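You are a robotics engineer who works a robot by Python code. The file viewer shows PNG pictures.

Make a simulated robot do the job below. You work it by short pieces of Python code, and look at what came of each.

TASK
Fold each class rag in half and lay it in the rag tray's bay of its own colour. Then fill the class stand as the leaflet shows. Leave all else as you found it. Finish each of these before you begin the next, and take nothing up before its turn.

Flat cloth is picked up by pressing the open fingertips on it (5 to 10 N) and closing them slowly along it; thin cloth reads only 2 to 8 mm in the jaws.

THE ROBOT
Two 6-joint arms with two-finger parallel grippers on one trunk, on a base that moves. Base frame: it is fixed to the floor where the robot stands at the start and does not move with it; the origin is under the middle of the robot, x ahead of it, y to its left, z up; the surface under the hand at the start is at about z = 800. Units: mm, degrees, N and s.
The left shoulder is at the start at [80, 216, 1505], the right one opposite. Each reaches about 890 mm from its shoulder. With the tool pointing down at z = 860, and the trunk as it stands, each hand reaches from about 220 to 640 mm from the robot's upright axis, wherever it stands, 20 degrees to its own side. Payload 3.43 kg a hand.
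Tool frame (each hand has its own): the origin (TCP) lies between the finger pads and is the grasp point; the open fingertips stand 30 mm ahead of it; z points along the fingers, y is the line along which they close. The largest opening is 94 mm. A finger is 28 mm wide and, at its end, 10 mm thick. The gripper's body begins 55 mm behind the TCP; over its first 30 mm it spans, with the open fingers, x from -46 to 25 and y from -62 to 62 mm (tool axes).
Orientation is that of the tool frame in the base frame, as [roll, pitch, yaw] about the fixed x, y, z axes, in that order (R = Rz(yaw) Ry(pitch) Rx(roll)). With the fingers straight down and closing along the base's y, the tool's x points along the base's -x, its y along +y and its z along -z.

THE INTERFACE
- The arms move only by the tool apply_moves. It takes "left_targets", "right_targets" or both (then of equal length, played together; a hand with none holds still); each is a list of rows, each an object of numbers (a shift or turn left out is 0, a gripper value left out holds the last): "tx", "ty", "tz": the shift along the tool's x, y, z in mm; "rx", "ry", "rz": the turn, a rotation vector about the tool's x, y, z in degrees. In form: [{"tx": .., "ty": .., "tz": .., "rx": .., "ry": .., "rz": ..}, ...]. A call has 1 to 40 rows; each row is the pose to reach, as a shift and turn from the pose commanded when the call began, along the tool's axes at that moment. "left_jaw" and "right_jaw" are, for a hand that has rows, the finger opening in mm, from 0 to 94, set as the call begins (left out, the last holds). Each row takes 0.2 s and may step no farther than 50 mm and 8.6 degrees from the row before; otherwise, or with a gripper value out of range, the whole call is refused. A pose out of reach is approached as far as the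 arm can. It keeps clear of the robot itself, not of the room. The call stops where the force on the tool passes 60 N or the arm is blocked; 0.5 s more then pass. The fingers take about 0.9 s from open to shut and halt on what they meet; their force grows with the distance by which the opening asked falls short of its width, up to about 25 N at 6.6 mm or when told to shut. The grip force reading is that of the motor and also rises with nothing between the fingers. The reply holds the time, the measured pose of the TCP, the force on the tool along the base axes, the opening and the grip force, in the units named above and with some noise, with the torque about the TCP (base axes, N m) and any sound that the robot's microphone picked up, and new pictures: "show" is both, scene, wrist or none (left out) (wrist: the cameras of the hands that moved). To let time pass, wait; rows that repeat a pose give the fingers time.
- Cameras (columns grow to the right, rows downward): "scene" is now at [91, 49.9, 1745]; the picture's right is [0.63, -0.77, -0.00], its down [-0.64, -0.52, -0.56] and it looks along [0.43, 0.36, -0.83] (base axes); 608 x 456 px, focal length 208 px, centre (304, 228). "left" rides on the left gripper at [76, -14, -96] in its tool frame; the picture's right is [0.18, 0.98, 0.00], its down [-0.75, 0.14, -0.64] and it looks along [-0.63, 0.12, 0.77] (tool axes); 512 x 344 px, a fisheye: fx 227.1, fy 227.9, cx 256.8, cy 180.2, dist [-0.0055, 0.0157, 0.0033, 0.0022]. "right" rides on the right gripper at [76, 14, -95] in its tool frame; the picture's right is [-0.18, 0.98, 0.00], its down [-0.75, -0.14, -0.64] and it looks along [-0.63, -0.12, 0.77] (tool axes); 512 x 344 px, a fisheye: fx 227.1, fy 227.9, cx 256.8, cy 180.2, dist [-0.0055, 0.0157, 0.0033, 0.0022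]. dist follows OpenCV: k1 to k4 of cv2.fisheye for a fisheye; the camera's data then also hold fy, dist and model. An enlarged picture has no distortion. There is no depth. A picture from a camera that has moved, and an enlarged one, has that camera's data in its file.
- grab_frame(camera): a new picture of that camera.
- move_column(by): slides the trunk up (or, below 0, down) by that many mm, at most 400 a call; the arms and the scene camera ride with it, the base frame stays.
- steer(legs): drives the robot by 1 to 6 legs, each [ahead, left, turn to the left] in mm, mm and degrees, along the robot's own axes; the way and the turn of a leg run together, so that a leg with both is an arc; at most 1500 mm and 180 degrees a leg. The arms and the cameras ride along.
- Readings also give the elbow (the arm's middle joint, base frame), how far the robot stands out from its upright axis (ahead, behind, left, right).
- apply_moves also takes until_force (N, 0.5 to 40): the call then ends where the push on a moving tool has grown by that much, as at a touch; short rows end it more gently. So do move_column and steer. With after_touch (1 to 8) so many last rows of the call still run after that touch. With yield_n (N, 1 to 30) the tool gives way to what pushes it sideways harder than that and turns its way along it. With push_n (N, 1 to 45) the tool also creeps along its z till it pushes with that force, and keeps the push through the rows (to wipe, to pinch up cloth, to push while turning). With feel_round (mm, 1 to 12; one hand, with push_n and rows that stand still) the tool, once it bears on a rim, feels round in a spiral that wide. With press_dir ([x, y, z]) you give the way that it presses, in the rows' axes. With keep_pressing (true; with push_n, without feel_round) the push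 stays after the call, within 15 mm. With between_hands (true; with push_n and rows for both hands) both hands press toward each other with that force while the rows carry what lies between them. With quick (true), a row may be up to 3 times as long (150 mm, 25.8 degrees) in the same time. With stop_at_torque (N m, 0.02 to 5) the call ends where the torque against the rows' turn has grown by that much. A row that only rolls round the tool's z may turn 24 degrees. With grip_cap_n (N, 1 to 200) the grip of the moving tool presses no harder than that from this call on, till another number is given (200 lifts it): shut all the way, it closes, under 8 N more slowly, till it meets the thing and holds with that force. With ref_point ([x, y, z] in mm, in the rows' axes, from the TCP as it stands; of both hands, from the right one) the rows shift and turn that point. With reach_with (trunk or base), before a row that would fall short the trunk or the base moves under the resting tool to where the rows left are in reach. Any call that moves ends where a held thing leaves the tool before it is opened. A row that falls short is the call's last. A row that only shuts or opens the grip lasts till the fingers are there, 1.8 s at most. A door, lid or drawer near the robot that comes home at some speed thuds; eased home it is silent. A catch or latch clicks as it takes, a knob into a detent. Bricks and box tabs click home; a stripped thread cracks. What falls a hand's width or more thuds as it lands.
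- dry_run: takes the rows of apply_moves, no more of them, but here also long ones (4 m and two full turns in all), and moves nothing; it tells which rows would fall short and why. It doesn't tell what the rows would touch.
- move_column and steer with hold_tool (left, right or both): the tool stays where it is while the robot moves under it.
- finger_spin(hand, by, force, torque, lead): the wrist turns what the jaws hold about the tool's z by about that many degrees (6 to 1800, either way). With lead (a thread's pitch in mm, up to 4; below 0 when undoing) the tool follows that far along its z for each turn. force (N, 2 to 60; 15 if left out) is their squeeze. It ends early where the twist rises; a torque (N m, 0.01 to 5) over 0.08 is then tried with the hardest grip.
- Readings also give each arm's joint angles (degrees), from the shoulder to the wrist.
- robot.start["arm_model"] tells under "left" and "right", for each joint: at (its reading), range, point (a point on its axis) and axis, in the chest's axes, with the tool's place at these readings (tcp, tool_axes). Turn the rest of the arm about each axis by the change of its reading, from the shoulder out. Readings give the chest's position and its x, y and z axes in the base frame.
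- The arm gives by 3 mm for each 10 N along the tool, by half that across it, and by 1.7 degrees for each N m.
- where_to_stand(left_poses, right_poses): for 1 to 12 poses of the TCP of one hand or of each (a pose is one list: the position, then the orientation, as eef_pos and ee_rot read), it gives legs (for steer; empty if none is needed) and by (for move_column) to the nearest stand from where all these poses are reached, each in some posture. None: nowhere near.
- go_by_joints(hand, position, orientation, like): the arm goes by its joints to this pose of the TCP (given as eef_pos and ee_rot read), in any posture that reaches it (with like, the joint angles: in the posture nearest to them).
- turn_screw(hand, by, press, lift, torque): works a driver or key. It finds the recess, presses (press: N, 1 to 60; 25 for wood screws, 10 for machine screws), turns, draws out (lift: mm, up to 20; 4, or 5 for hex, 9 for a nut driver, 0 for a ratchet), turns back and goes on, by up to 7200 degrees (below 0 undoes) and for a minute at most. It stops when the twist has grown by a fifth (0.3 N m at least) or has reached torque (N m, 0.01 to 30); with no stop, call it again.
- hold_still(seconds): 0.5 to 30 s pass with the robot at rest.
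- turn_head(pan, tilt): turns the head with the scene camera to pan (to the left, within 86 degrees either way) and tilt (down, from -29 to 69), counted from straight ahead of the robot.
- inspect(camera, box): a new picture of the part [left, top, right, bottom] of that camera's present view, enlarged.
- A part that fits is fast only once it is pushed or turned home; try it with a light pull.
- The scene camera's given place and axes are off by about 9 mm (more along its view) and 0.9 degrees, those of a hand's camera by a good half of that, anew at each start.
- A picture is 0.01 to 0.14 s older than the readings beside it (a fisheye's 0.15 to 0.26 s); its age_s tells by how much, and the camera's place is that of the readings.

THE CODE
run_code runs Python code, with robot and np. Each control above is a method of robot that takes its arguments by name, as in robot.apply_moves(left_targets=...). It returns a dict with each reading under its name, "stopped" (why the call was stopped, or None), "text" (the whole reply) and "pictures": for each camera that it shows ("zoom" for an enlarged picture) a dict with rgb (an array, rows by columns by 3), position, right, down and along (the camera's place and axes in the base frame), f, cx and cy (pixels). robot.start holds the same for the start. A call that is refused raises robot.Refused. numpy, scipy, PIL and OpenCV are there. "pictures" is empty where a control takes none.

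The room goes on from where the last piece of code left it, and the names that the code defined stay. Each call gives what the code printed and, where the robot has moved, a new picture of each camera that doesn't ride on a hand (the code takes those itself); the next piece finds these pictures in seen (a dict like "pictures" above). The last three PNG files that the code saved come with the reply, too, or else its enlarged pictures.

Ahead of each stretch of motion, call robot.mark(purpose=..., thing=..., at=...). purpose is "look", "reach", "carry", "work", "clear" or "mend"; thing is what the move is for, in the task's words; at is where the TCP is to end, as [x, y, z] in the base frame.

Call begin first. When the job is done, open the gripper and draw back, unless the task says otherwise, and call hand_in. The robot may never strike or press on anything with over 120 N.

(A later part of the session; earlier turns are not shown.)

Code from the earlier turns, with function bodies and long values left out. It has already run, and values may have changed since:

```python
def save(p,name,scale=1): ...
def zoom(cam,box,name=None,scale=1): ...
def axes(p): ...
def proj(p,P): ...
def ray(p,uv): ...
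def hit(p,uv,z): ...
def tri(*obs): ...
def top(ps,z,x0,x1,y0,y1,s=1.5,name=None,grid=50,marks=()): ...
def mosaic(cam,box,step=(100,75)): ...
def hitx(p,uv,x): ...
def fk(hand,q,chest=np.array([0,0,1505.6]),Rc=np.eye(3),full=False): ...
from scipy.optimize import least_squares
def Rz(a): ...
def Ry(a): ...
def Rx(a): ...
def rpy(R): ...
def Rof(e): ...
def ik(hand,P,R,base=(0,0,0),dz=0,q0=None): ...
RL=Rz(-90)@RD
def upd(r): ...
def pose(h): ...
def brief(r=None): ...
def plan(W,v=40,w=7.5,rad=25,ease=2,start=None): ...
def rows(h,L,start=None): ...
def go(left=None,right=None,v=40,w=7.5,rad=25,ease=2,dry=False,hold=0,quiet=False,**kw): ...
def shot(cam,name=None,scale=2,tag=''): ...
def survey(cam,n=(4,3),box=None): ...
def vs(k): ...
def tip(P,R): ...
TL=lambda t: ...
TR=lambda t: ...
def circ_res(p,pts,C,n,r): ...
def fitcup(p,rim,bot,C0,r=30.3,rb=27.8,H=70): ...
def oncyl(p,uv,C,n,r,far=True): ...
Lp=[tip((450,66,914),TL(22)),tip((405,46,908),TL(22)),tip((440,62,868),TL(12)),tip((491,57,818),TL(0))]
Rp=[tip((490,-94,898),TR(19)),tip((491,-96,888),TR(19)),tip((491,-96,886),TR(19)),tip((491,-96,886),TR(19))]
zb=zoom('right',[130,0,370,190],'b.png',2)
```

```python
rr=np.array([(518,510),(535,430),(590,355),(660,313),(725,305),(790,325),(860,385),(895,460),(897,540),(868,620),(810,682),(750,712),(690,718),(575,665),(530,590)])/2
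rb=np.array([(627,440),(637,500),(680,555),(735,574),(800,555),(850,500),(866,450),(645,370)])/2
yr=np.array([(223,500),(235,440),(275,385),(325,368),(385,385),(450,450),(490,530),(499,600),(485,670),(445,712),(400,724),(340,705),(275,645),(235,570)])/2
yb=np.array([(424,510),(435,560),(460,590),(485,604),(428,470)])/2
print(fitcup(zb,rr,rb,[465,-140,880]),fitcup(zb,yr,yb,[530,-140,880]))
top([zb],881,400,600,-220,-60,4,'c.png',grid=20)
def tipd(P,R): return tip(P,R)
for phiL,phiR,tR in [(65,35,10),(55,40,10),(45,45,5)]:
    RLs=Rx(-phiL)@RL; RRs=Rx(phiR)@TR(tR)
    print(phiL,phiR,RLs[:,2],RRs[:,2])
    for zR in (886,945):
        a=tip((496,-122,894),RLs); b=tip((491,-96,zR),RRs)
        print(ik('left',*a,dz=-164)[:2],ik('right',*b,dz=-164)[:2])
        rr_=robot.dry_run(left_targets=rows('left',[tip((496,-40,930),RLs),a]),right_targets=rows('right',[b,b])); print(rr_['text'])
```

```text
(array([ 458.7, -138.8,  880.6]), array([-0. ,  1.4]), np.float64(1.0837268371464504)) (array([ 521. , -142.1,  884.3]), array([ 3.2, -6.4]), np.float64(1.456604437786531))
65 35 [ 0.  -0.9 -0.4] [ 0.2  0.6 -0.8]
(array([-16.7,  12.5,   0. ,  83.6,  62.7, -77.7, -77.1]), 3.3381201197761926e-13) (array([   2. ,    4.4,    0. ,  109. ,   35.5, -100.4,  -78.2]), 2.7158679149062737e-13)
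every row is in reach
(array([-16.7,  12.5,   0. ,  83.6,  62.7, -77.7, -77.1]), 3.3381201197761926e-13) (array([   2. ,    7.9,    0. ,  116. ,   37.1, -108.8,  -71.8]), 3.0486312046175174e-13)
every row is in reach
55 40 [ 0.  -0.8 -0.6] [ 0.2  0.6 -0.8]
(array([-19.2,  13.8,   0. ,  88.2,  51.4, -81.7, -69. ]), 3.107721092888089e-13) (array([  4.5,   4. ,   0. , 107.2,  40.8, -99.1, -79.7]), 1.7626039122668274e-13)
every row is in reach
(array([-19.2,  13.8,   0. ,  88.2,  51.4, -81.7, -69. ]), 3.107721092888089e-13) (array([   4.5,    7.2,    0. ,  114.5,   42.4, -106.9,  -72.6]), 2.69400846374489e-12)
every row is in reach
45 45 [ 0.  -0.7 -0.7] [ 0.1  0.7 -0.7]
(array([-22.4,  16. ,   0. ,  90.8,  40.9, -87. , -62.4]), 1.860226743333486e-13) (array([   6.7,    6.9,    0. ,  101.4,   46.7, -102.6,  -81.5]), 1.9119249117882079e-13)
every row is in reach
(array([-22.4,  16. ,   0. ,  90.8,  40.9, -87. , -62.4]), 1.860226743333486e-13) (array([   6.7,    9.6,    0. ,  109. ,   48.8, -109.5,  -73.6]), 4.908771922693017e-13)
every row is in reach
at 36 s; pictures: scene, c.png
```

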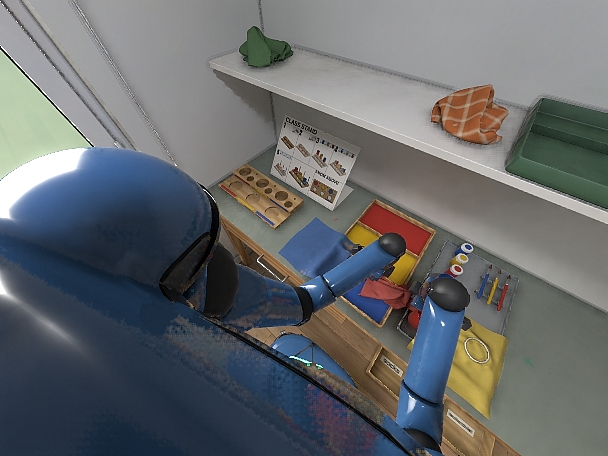

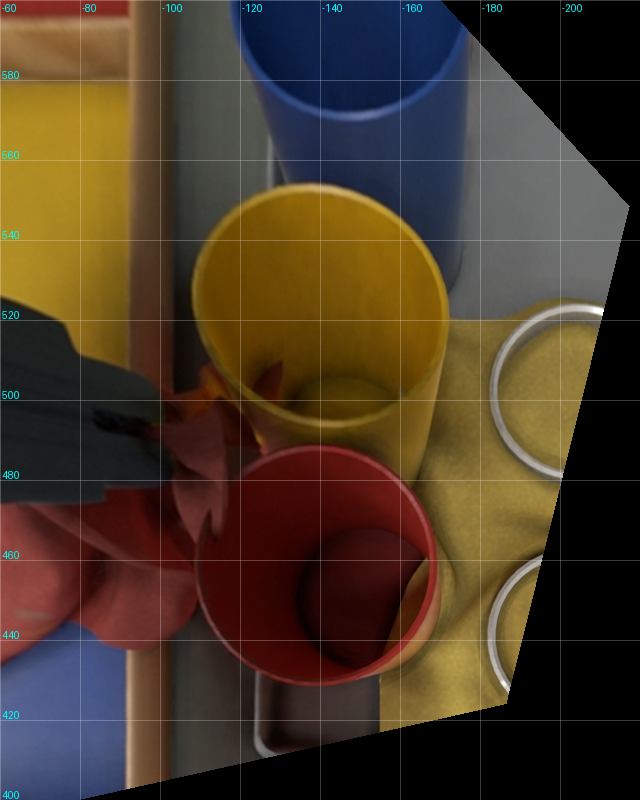

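```python
robot.mark(purpose='mend',thing='red class rag',at=[490,-60,920])
r=go(left=[tip((491,57,820),RL),tip((491,57,866),RL)],v=14,left_jaw=22,quiet=True)
shot('left','a.png',2)
RLs=Rx(-68)@RL; RRs=Rx(20)@TR(12)
r=go(left=[tip((490,35,905),Rx(-25)@RL),tip((490,-25,915),Rx(-60)@RL),tip((490,-85,906),RLs)],right=[tip((491,-96,886),Rx(7)@TR(17)),tip((491,-95,885),Rx(14)@TR(14)),tip((491,-95,885),RRs)],v=30,left_jaw=80)
p=shot('left','b.png',2)
zb=zoom('right',[130,0,400,210],'c.png',2)
```

```text
t 40.6 stopped: None chest [   0.5   -0.6 1341.4]
  left [488.5 -60.5 915.7] [-179.9   67.7   89.9] F [-0.2  1.1  0.3] w 79.7 g 0.1 q [-12.  10.  87.  66. -82. -79.]
  right [ 485.3 -104.6  912.1] [-167.9   20.2  -90. ] F [-0.5 -0.1  0.4] w 3.0 g 13.5 q [  -7.    5.  113.   18. -102.  -75.]
  > left joints allow a turn about the tool's z of: [90.0, -250.0]
  > right joints allow a turn about the tool's z of: [240.0, -90.0]
at 41 s; pictures: scene, a.png, b.png, c.png
```

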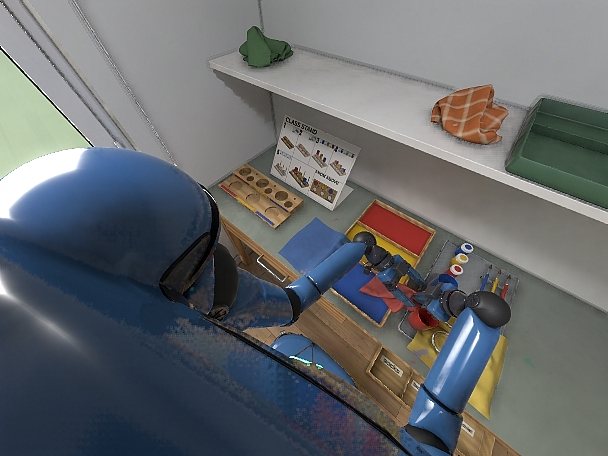

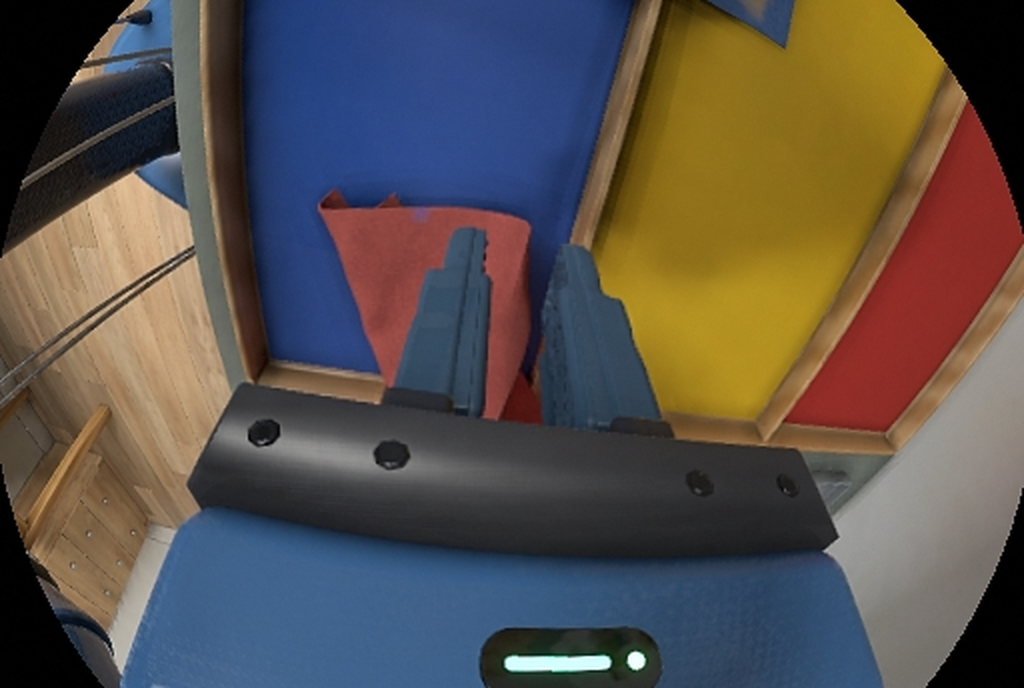

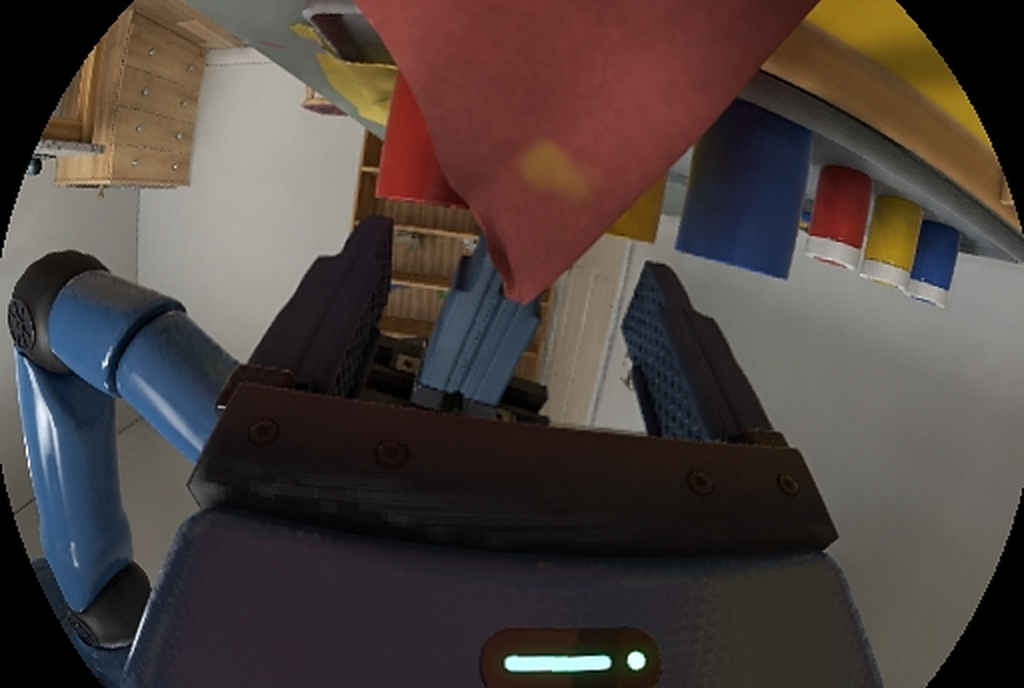

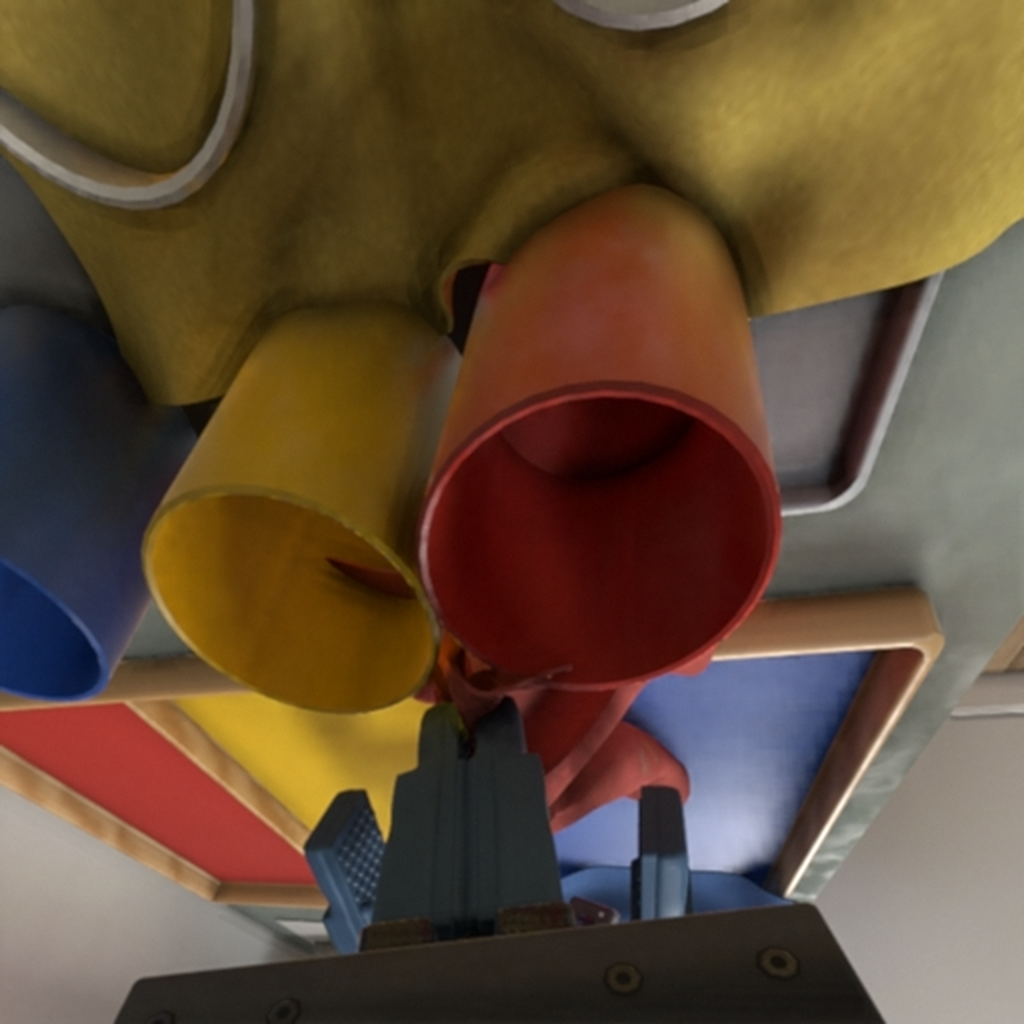

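```python
rr=np.array([(419,555),(430,490),(480,425),(550,390),(620,380),(690,398),(750,445),(780,510),(772,575),(735,635),(670,675),(590,690),(445,635)])/2
rb=np.array([(505,432),(535,466),(585,480),(650,463),(690,425)])/2
yr=np.array([(143,555),(160,510),(210,487),(280,492),(350,525),(410,575),(440,640),(425,685),(380,710),(320,712),(250,692),(190,650),(155,605)])/2
print(fitcup(zb,rr,rb,[465,-140,880]))
def fitrim(p,rim,C0,r=30.3,wt=0.0):
    def f(x):
        n=np.array([x[3],x[4],1.]);n/=np.linalg.norm(n)
        return np.r_[circ_res(p,rim,x[:3],n,r),wt*x[3:]]
    s=least_squares(f,np.r_[C0,0,0]); return s.x[:3],np.degrees(s.x[3:]),np.abs(s.fun).max()
print(fitrim(zb,yr,[520,-140,881]))
top([zb],881,400,600,-220,-60,4,'c.png',grid=20)
P,R=pose('left')
for s in (-1,1): print(proj(zb,P+R@np.array([14,45*s,30]))*2)
```

```text
(array([ 458.5, -138.3,  885. ]), array([0.7, 1.4]), np.float64(0.8135088570720939))
(array([ 519.2, -133.6,  883.4]), array([-0.2,  0.7]), np.float64(0.5085868028163603))
[666.  777.9]
[333.8 784.5]
at 41 s; pictures: c.png
```

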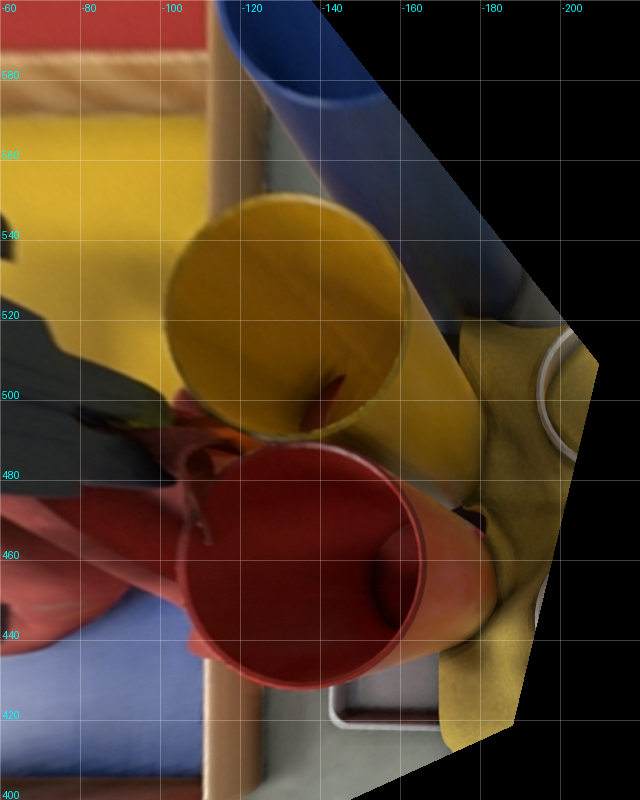

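```python
RLs2=Rz(3.3)@RLs
r=go(left=[tip((489,-124,901),RLs2)],v=20,quiet=True)
r=go(left=[tip((489,-124,884),RLs2)],v=2,until_force=2.0,ease=0)
p=shot('left','b.png',2)
zb=zoom('right',[130,0,400,210],'c.png',2)
```

```text
t 43.4 stopped: stopped in row 4 (left hand): the force on the tool changed by as much as was asked; the commanded pose now lies on the row's line, as far along as the tool got chest [   0.3   -0.6 1341.4]
  left [489.1 -94.1 908.2] [179.9  68.3  93.5] F [-0.3  0.7  1.4] w 79.7 g 0.0 q [-17.   9.  87.  65. -73. -77.]
  right [ 485.1 -104.6  912.2] [-167.9   20.1  -90. ] F [-0.5 -0.7  0.2] w 3.0 g 14.3 q [  -7.    5.  113.   18. -102.  -75.]
  > left joints allow a turn about the tool's z of: [90.0, -240.0]
  > stopped in row 4 (left hand): the force on the tool changed by as much as was asked; the commanded pose now lies on the row's line, as far along as the tool got
at 43 s; pictures: scene, b.png, c.png
```

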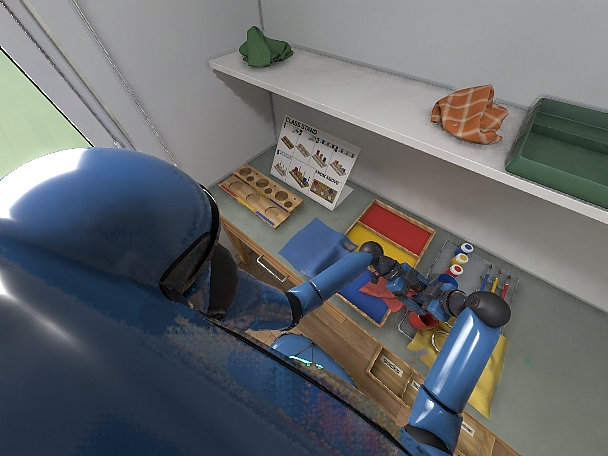

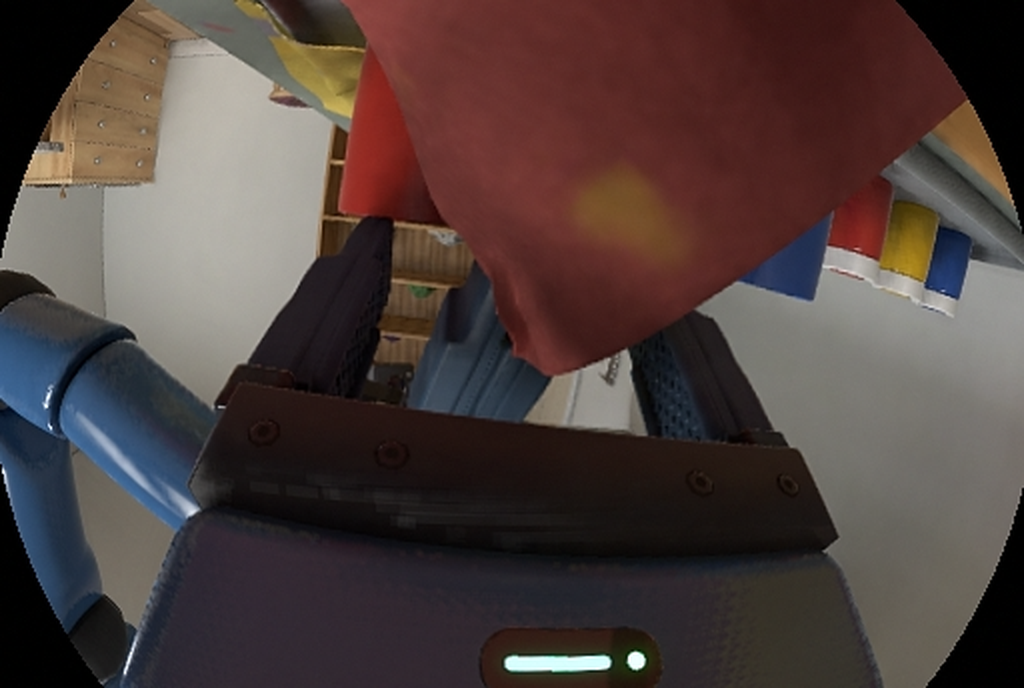

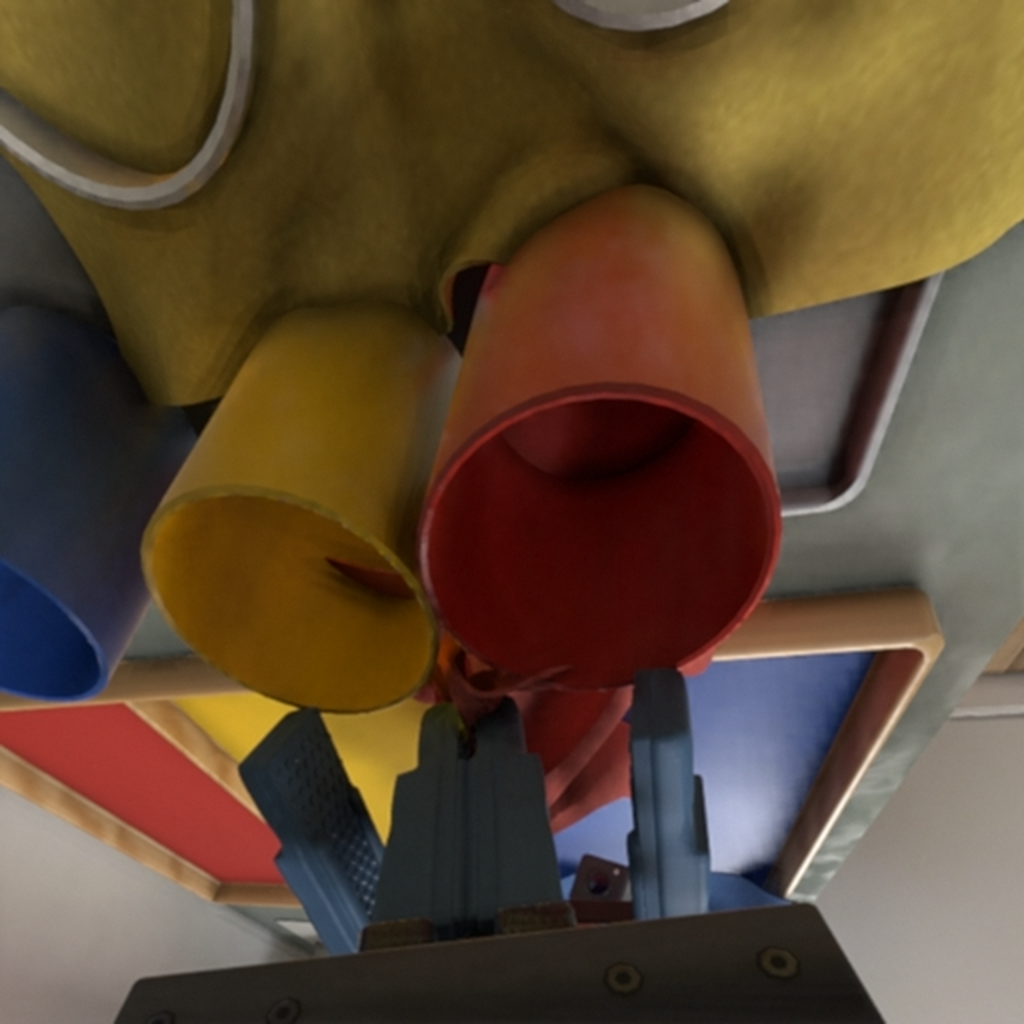

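```python
P,R=pose('left')
r=go(left=[(P+[0,-3,2.5],R),(P+[0,-9,2],R)],v=6,rad=2,quiet=True)
P,R=pose('left')
r=go(left=[(P+[0,0,-10],R)],v=1.5,until_force=3.5,ease=0)
zb=zoom('right',[130,0,400,210],'a.png',2)
```

```text
t 46.1 stopped: stopped in row 6 (left hand): the force on the tool changed by as much as was asked; the commanded pose now lies on the row's line, as far along as the tool got chest [   0.3   -0.6 1341.4]
  left [ 489.7 -102.9  906.7] [179.5  68.3  93.2] F [ 0.5 -0.3  2.5] w 79.7 g 0.0 q [-18.  10.  86.  65. -72. -77.]
  right [ 485.1 -104.6  912.1] [-167.9   20.1  -90. ] F [-0.4 -0.1 -1.1] w 3.0 g 13.9 q [  -7.    5.  113.   18. -102.  -75.]
  > left joints allow a turn about the tool's z of: [90.0, -240.0]
  > stopped in row 6 (left hand): the force on the tool changed by as much as was asked; the commanded pose now lies on the row's line, as far along as the tool got
at 46 s; pictures: scene, a.png
```

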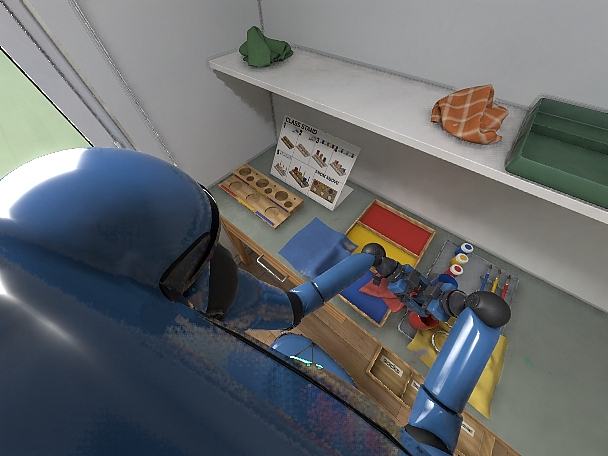

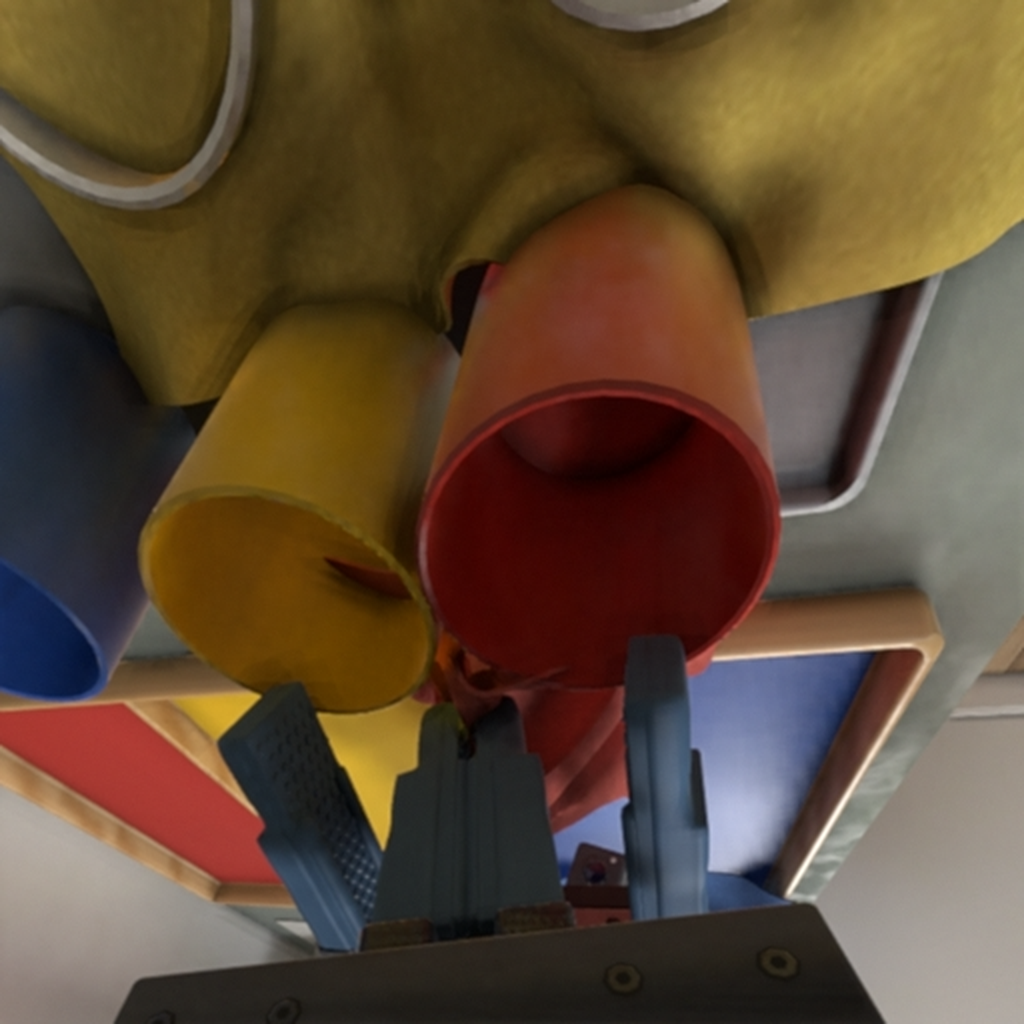

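```python
r=go(right=[tip((492,-99,897),RRs),tip((494,-108,918),RRs)],v=4,rad=4,until_force=4)
zb=zoom('right',[130,0,400,210],'a.png',2)
```

```text
t 48.6 stopped: None chest [   0.4   -0.6 1341.4]
  left [ 489.8 -103.   906.7] [179.9  68.3  93.4] F [ 0.1 -1.1  3.2] w 79.7 g 0.1 q [-18.  10.  86.  65. -72. -77.]
  right [ 489.  -118.   946.4] [-167.9   20.1  -90. ] F [-0.3  0.9 -0.5] w 3.0 g 14.6 q [  -5.    7.  117.   20. -108.  -74.]
  > right joints allow a turn about the tool's z of: [240.0, -90.0]
at 49 s; pictures: scene, a.png
```

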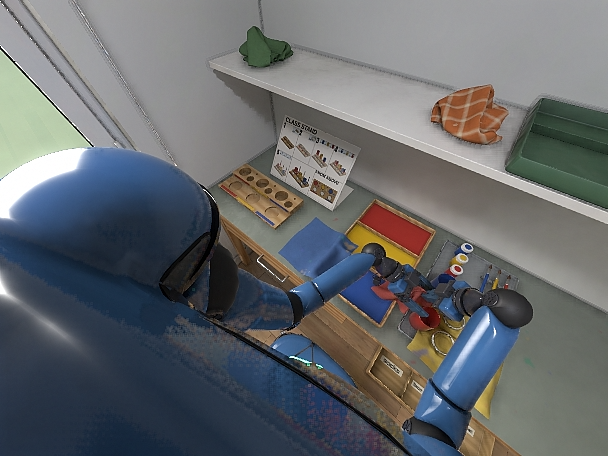

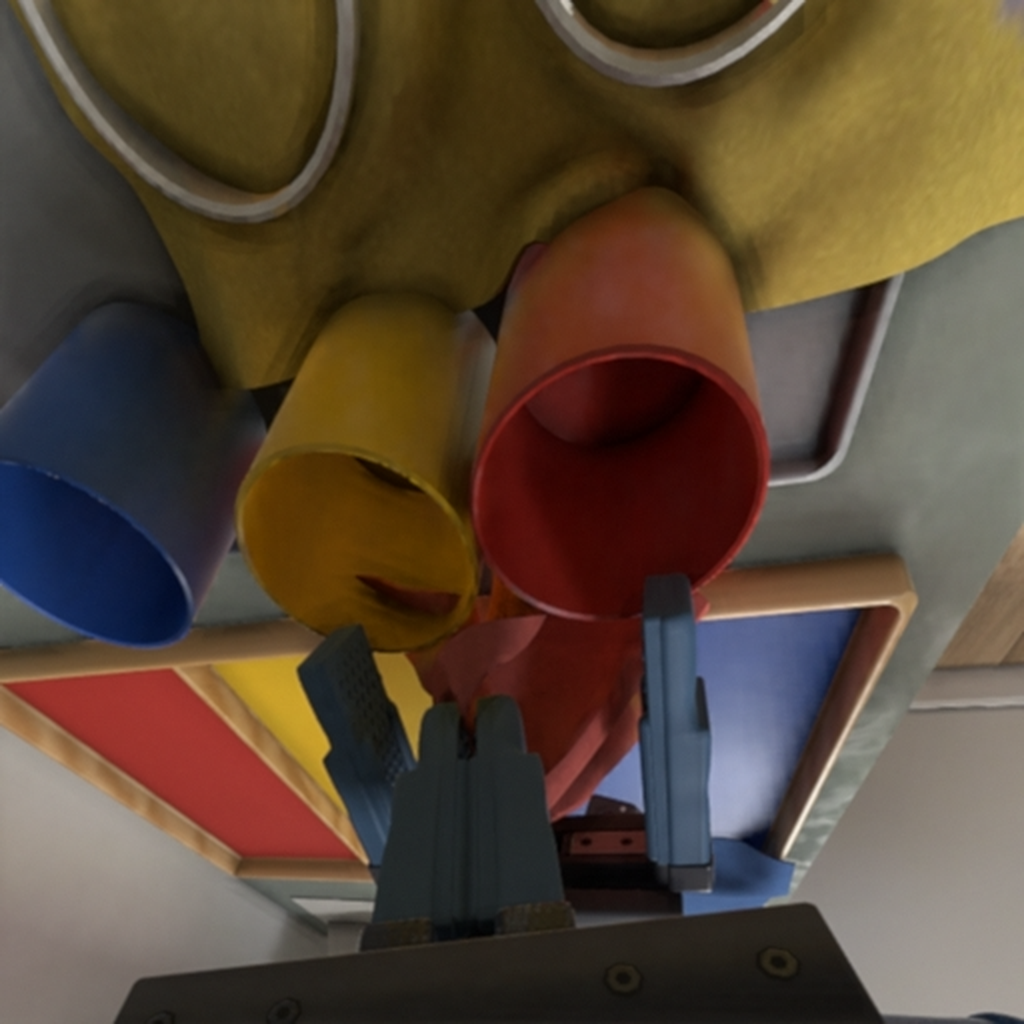

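```python
RRs2=Rx(20)@TR(20)
r=go(right=[tip((500,-112,955),RRs2)],v=5,until_force=4)
zb=zoom('right',[130,0,400,210],'a.png',2)
shot('left','b.png',2)
zoom('scene',[320,245,460,350],'c.png',1.6);
```

```text
t 50.9 stopped: None chest [   0.8   -0.6 1341.4]
  left [ 488.6 -103.1  906.5] [-179.9   67.9   93.6] F [ 0.3 -0.1  0.2] w 79.8 g 0.0 q [-18.  10.  86.  65. -72. -76.]
  right [ 489.6 -120.9  980.9] [-160.2   20.1  -90. ] F [ 0.8  0.6 -1.4] w 3.0 g 14.3 q [  -5.    6.  124.   18. -107.  -73.]
  > right joints allow a turn about the tool's z of: [240.0, -100.0]
at 51 s; pictures: scene, a.png, b.png, c.png
```

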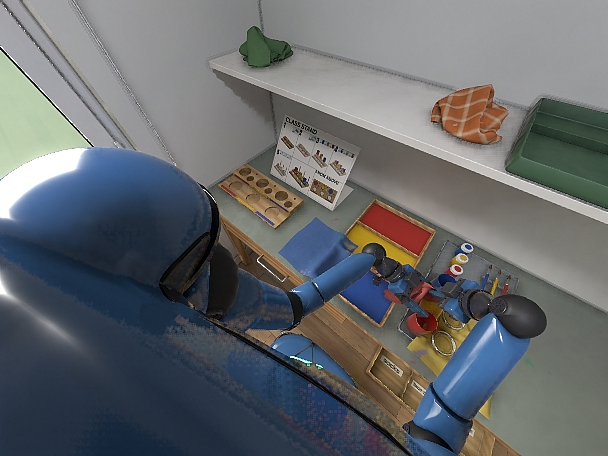

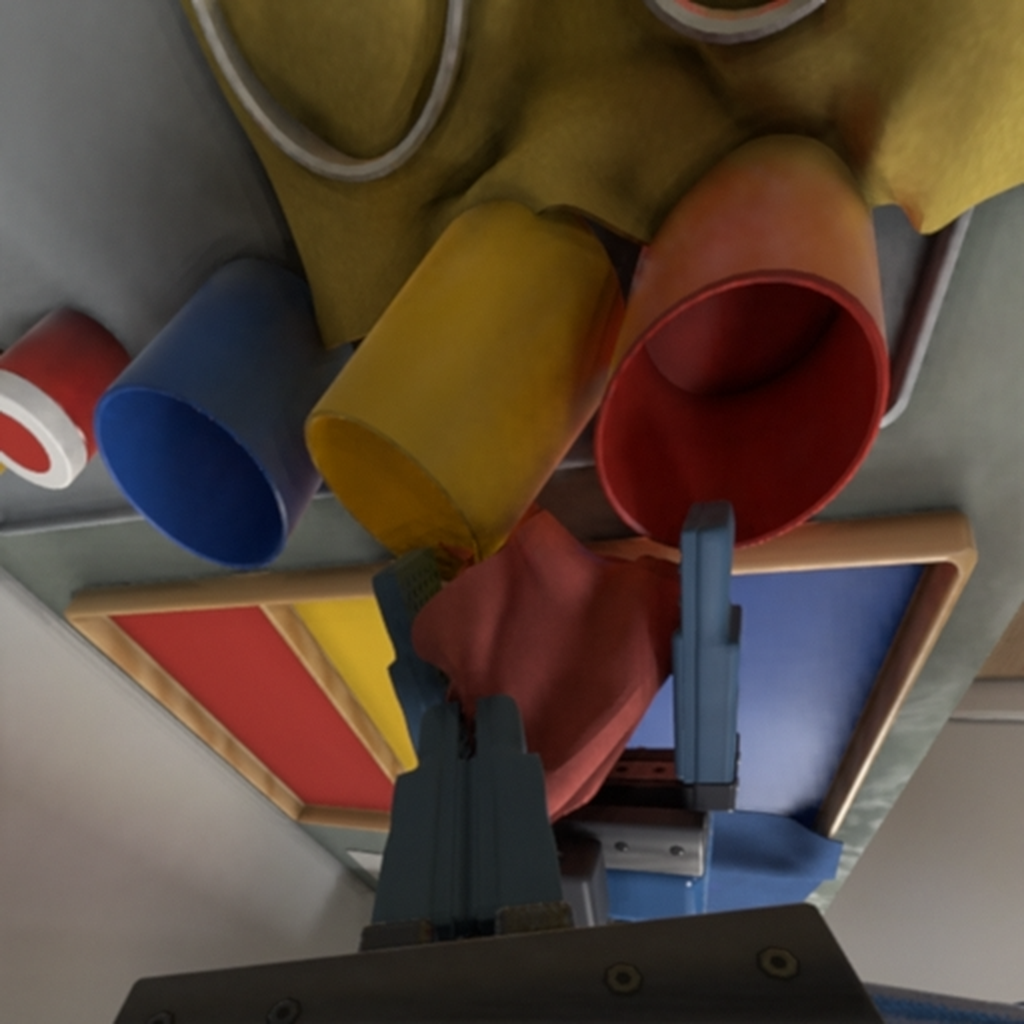

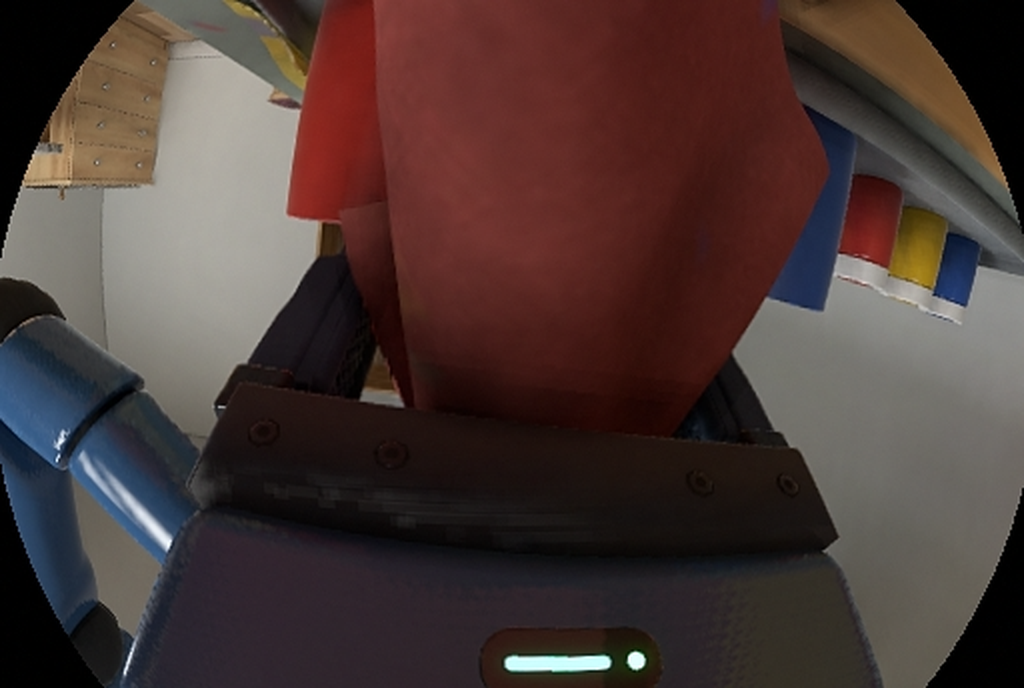

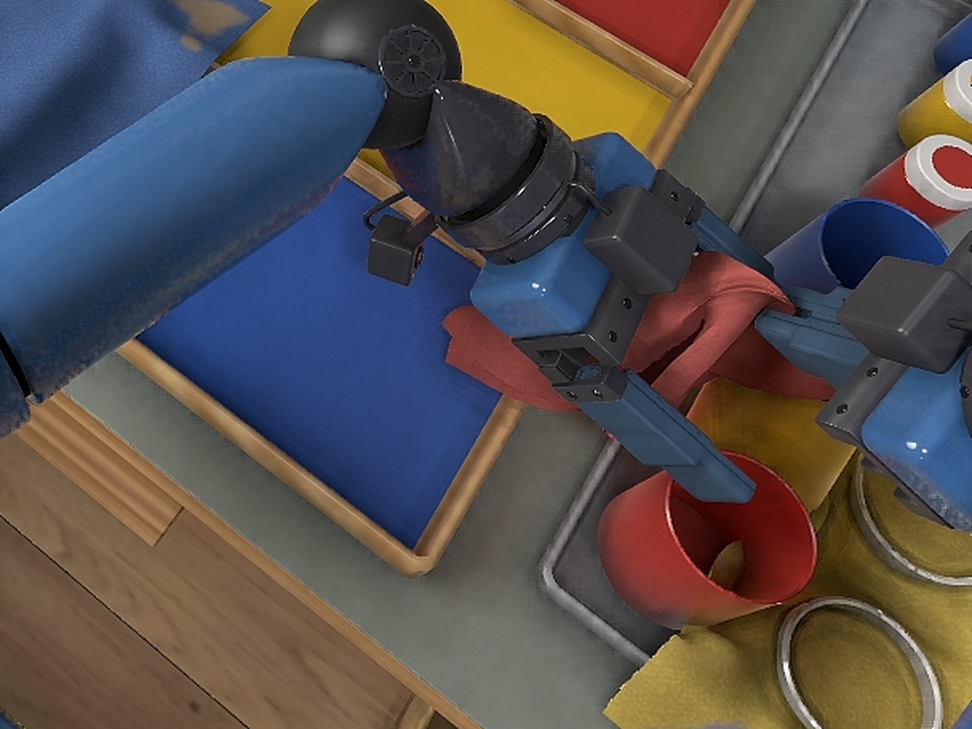

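```python
def sil_res(p,pts,C,n,r):
    o=[]
    for uv in pts:
        d=ray(p,uv); m=np.cross(d,n); m/=np.linalg.norm(m); o.append(abs((C-p['position'])@m)-r)
    return np.array(o)
yr=np.array([(306,435),(315,412),(350,411),(400,440),(450,492),(478,540),(385,545),(345,505),(318,470)])/2
sil=np.array([(330,380),(400,288),(440,235),(520,520),(580,435),(610,375)])/2
bot=np.array([(460,213),(500,202),(580,222),(612,265),(624,305)])/2
def f(x):
    n=np.array([x[3],x[4],1.]);n/=np.linalg.norm(n)
    return np.r_[circ_res(zb,yr,x[:3],n,30.3),sil_res(zb,sil,x[:3],n,30.3),0.2*circ_res(zb,bot[2:],x[:3]-76*n,n,30.3)]
s=least_squares(f,[520,-130,885,.3,.1]); n=np.r_[s.x[3:],1];n/=np.linalg.norm(n)
print(s.x[:3],n*100,np.degrees(np.arccos(n[2])),s.fun,'base',s.x[:3]-78*n)
z2=zoom('right',[200,80,310,170],'a.png',2)
zoom('scene',[395,275,450,325],'b.png',1.6)
top([zb],882,380,620,-240,-60,4,'c.png',grid=20);
```

```text
[ 532.  -133.8  892.6] [41.4 18.5 89.1] 26.976617587305892 [-0.3 -0.6  0.2  0.5 -0.4 -0.5  0.2 -0.7  0.5  0.6  0.2 -0.1  0.9  1.3 -1.5 -0.6 -0.3 -0.2] base [ 499.7 -148.2  823.1]
at 51 s; pictures: a.png, b.png, c.png
```

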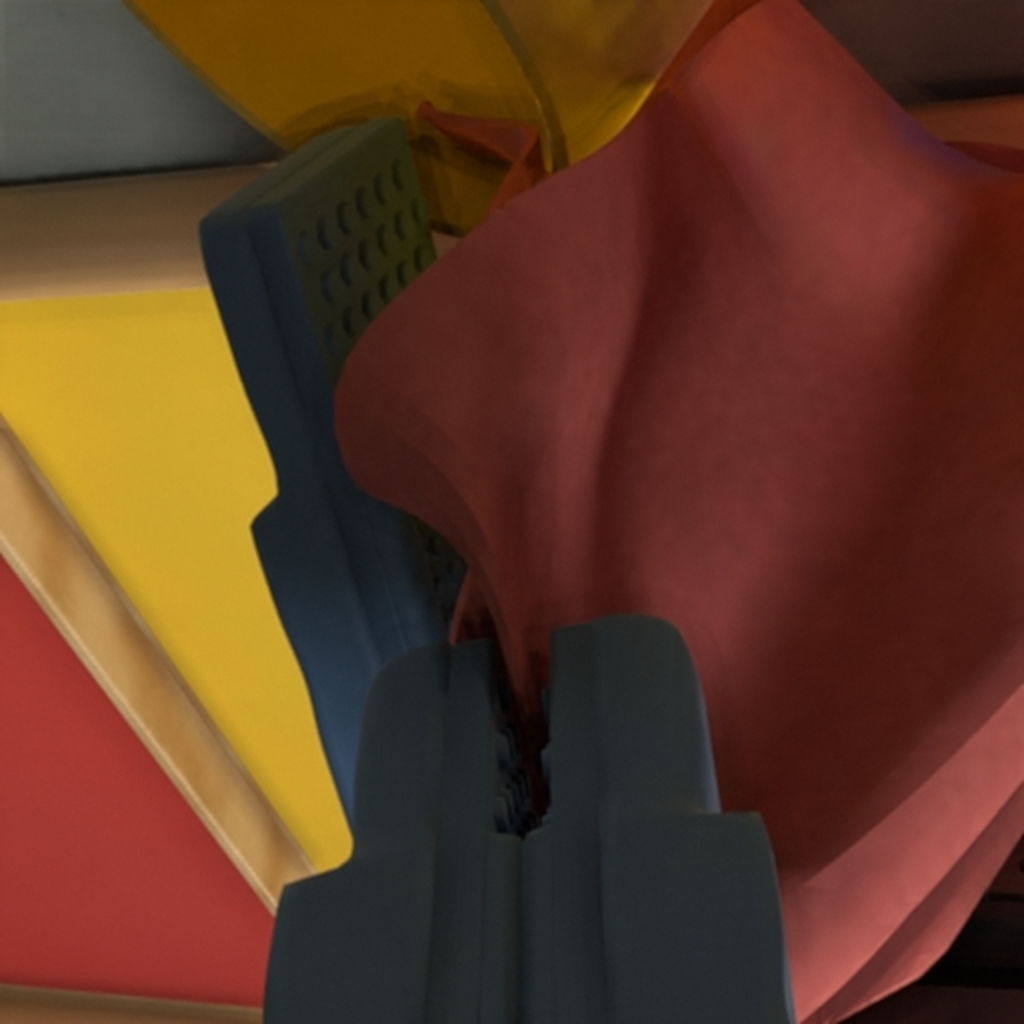

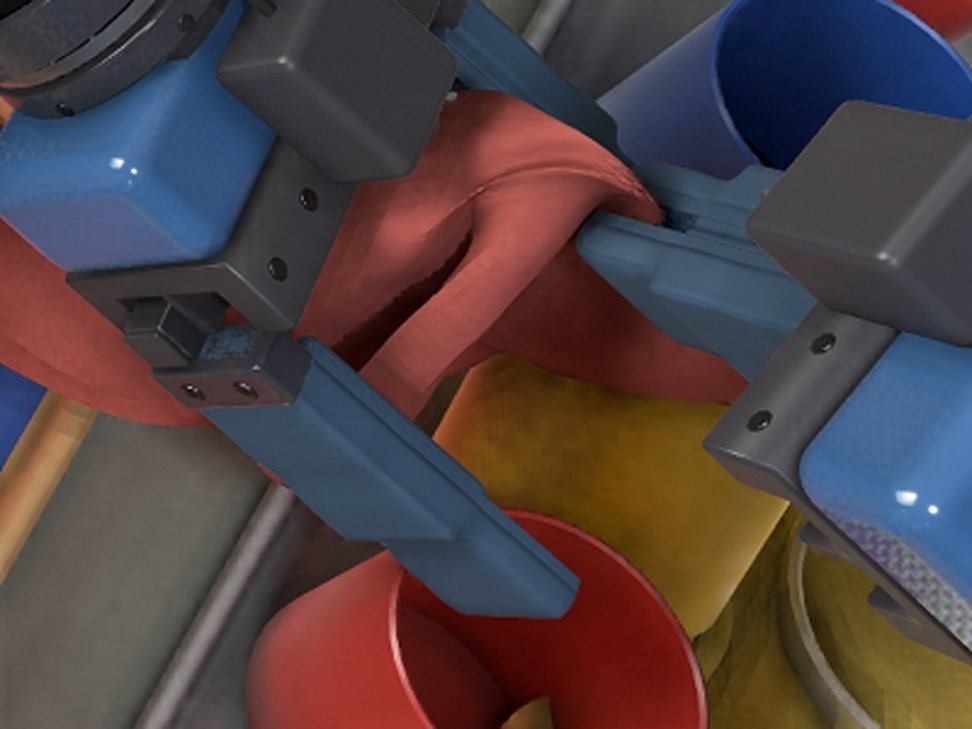

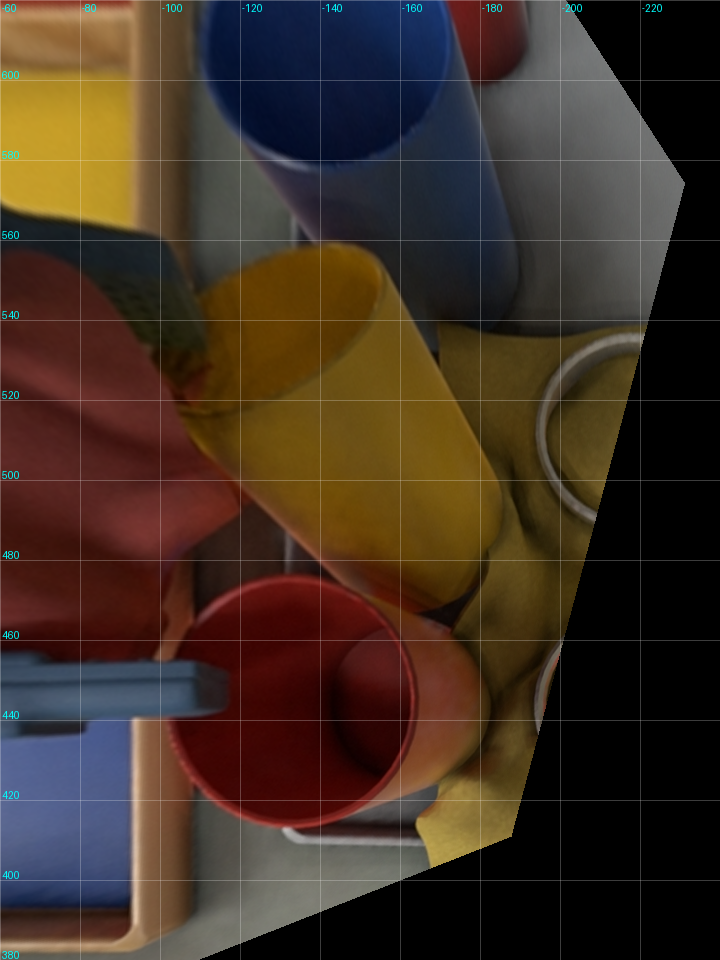

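```python
r=go(right=[tip((499,-112,926),RRs2)],v=4)
zb=zoom('right',[130,0,400,210],'a.png',2)
zoom('scene',[375,265,460,340],'b.png',1.6)
top([zb],882,380,620,-240,-60,4,'c.png',grid=20);
```

```text
t 53.0 stopped: None chest [   0.4   -0.6 1341.4]
  left [ 488.7 -103.2  906.5] [-179.8   67.9   93.7] F [-0.1  0.1 -0.2] w 79.7 g 0.1 q [-18.  10.  86.  65. -72. -76.]
  right [ 488.3 -122.9  952.6] [-160.    19.8  -90. ] F [ 0.3 -0.7  0.7] w 3.0 g 14.0 q [  -5.    3.  122.   17. -102.  -75.]
  > right joints allow a turn about the tool's z of: [240.0, -90.0]
at 53 s; pictures: scene, a.png, b.png, c.png
```

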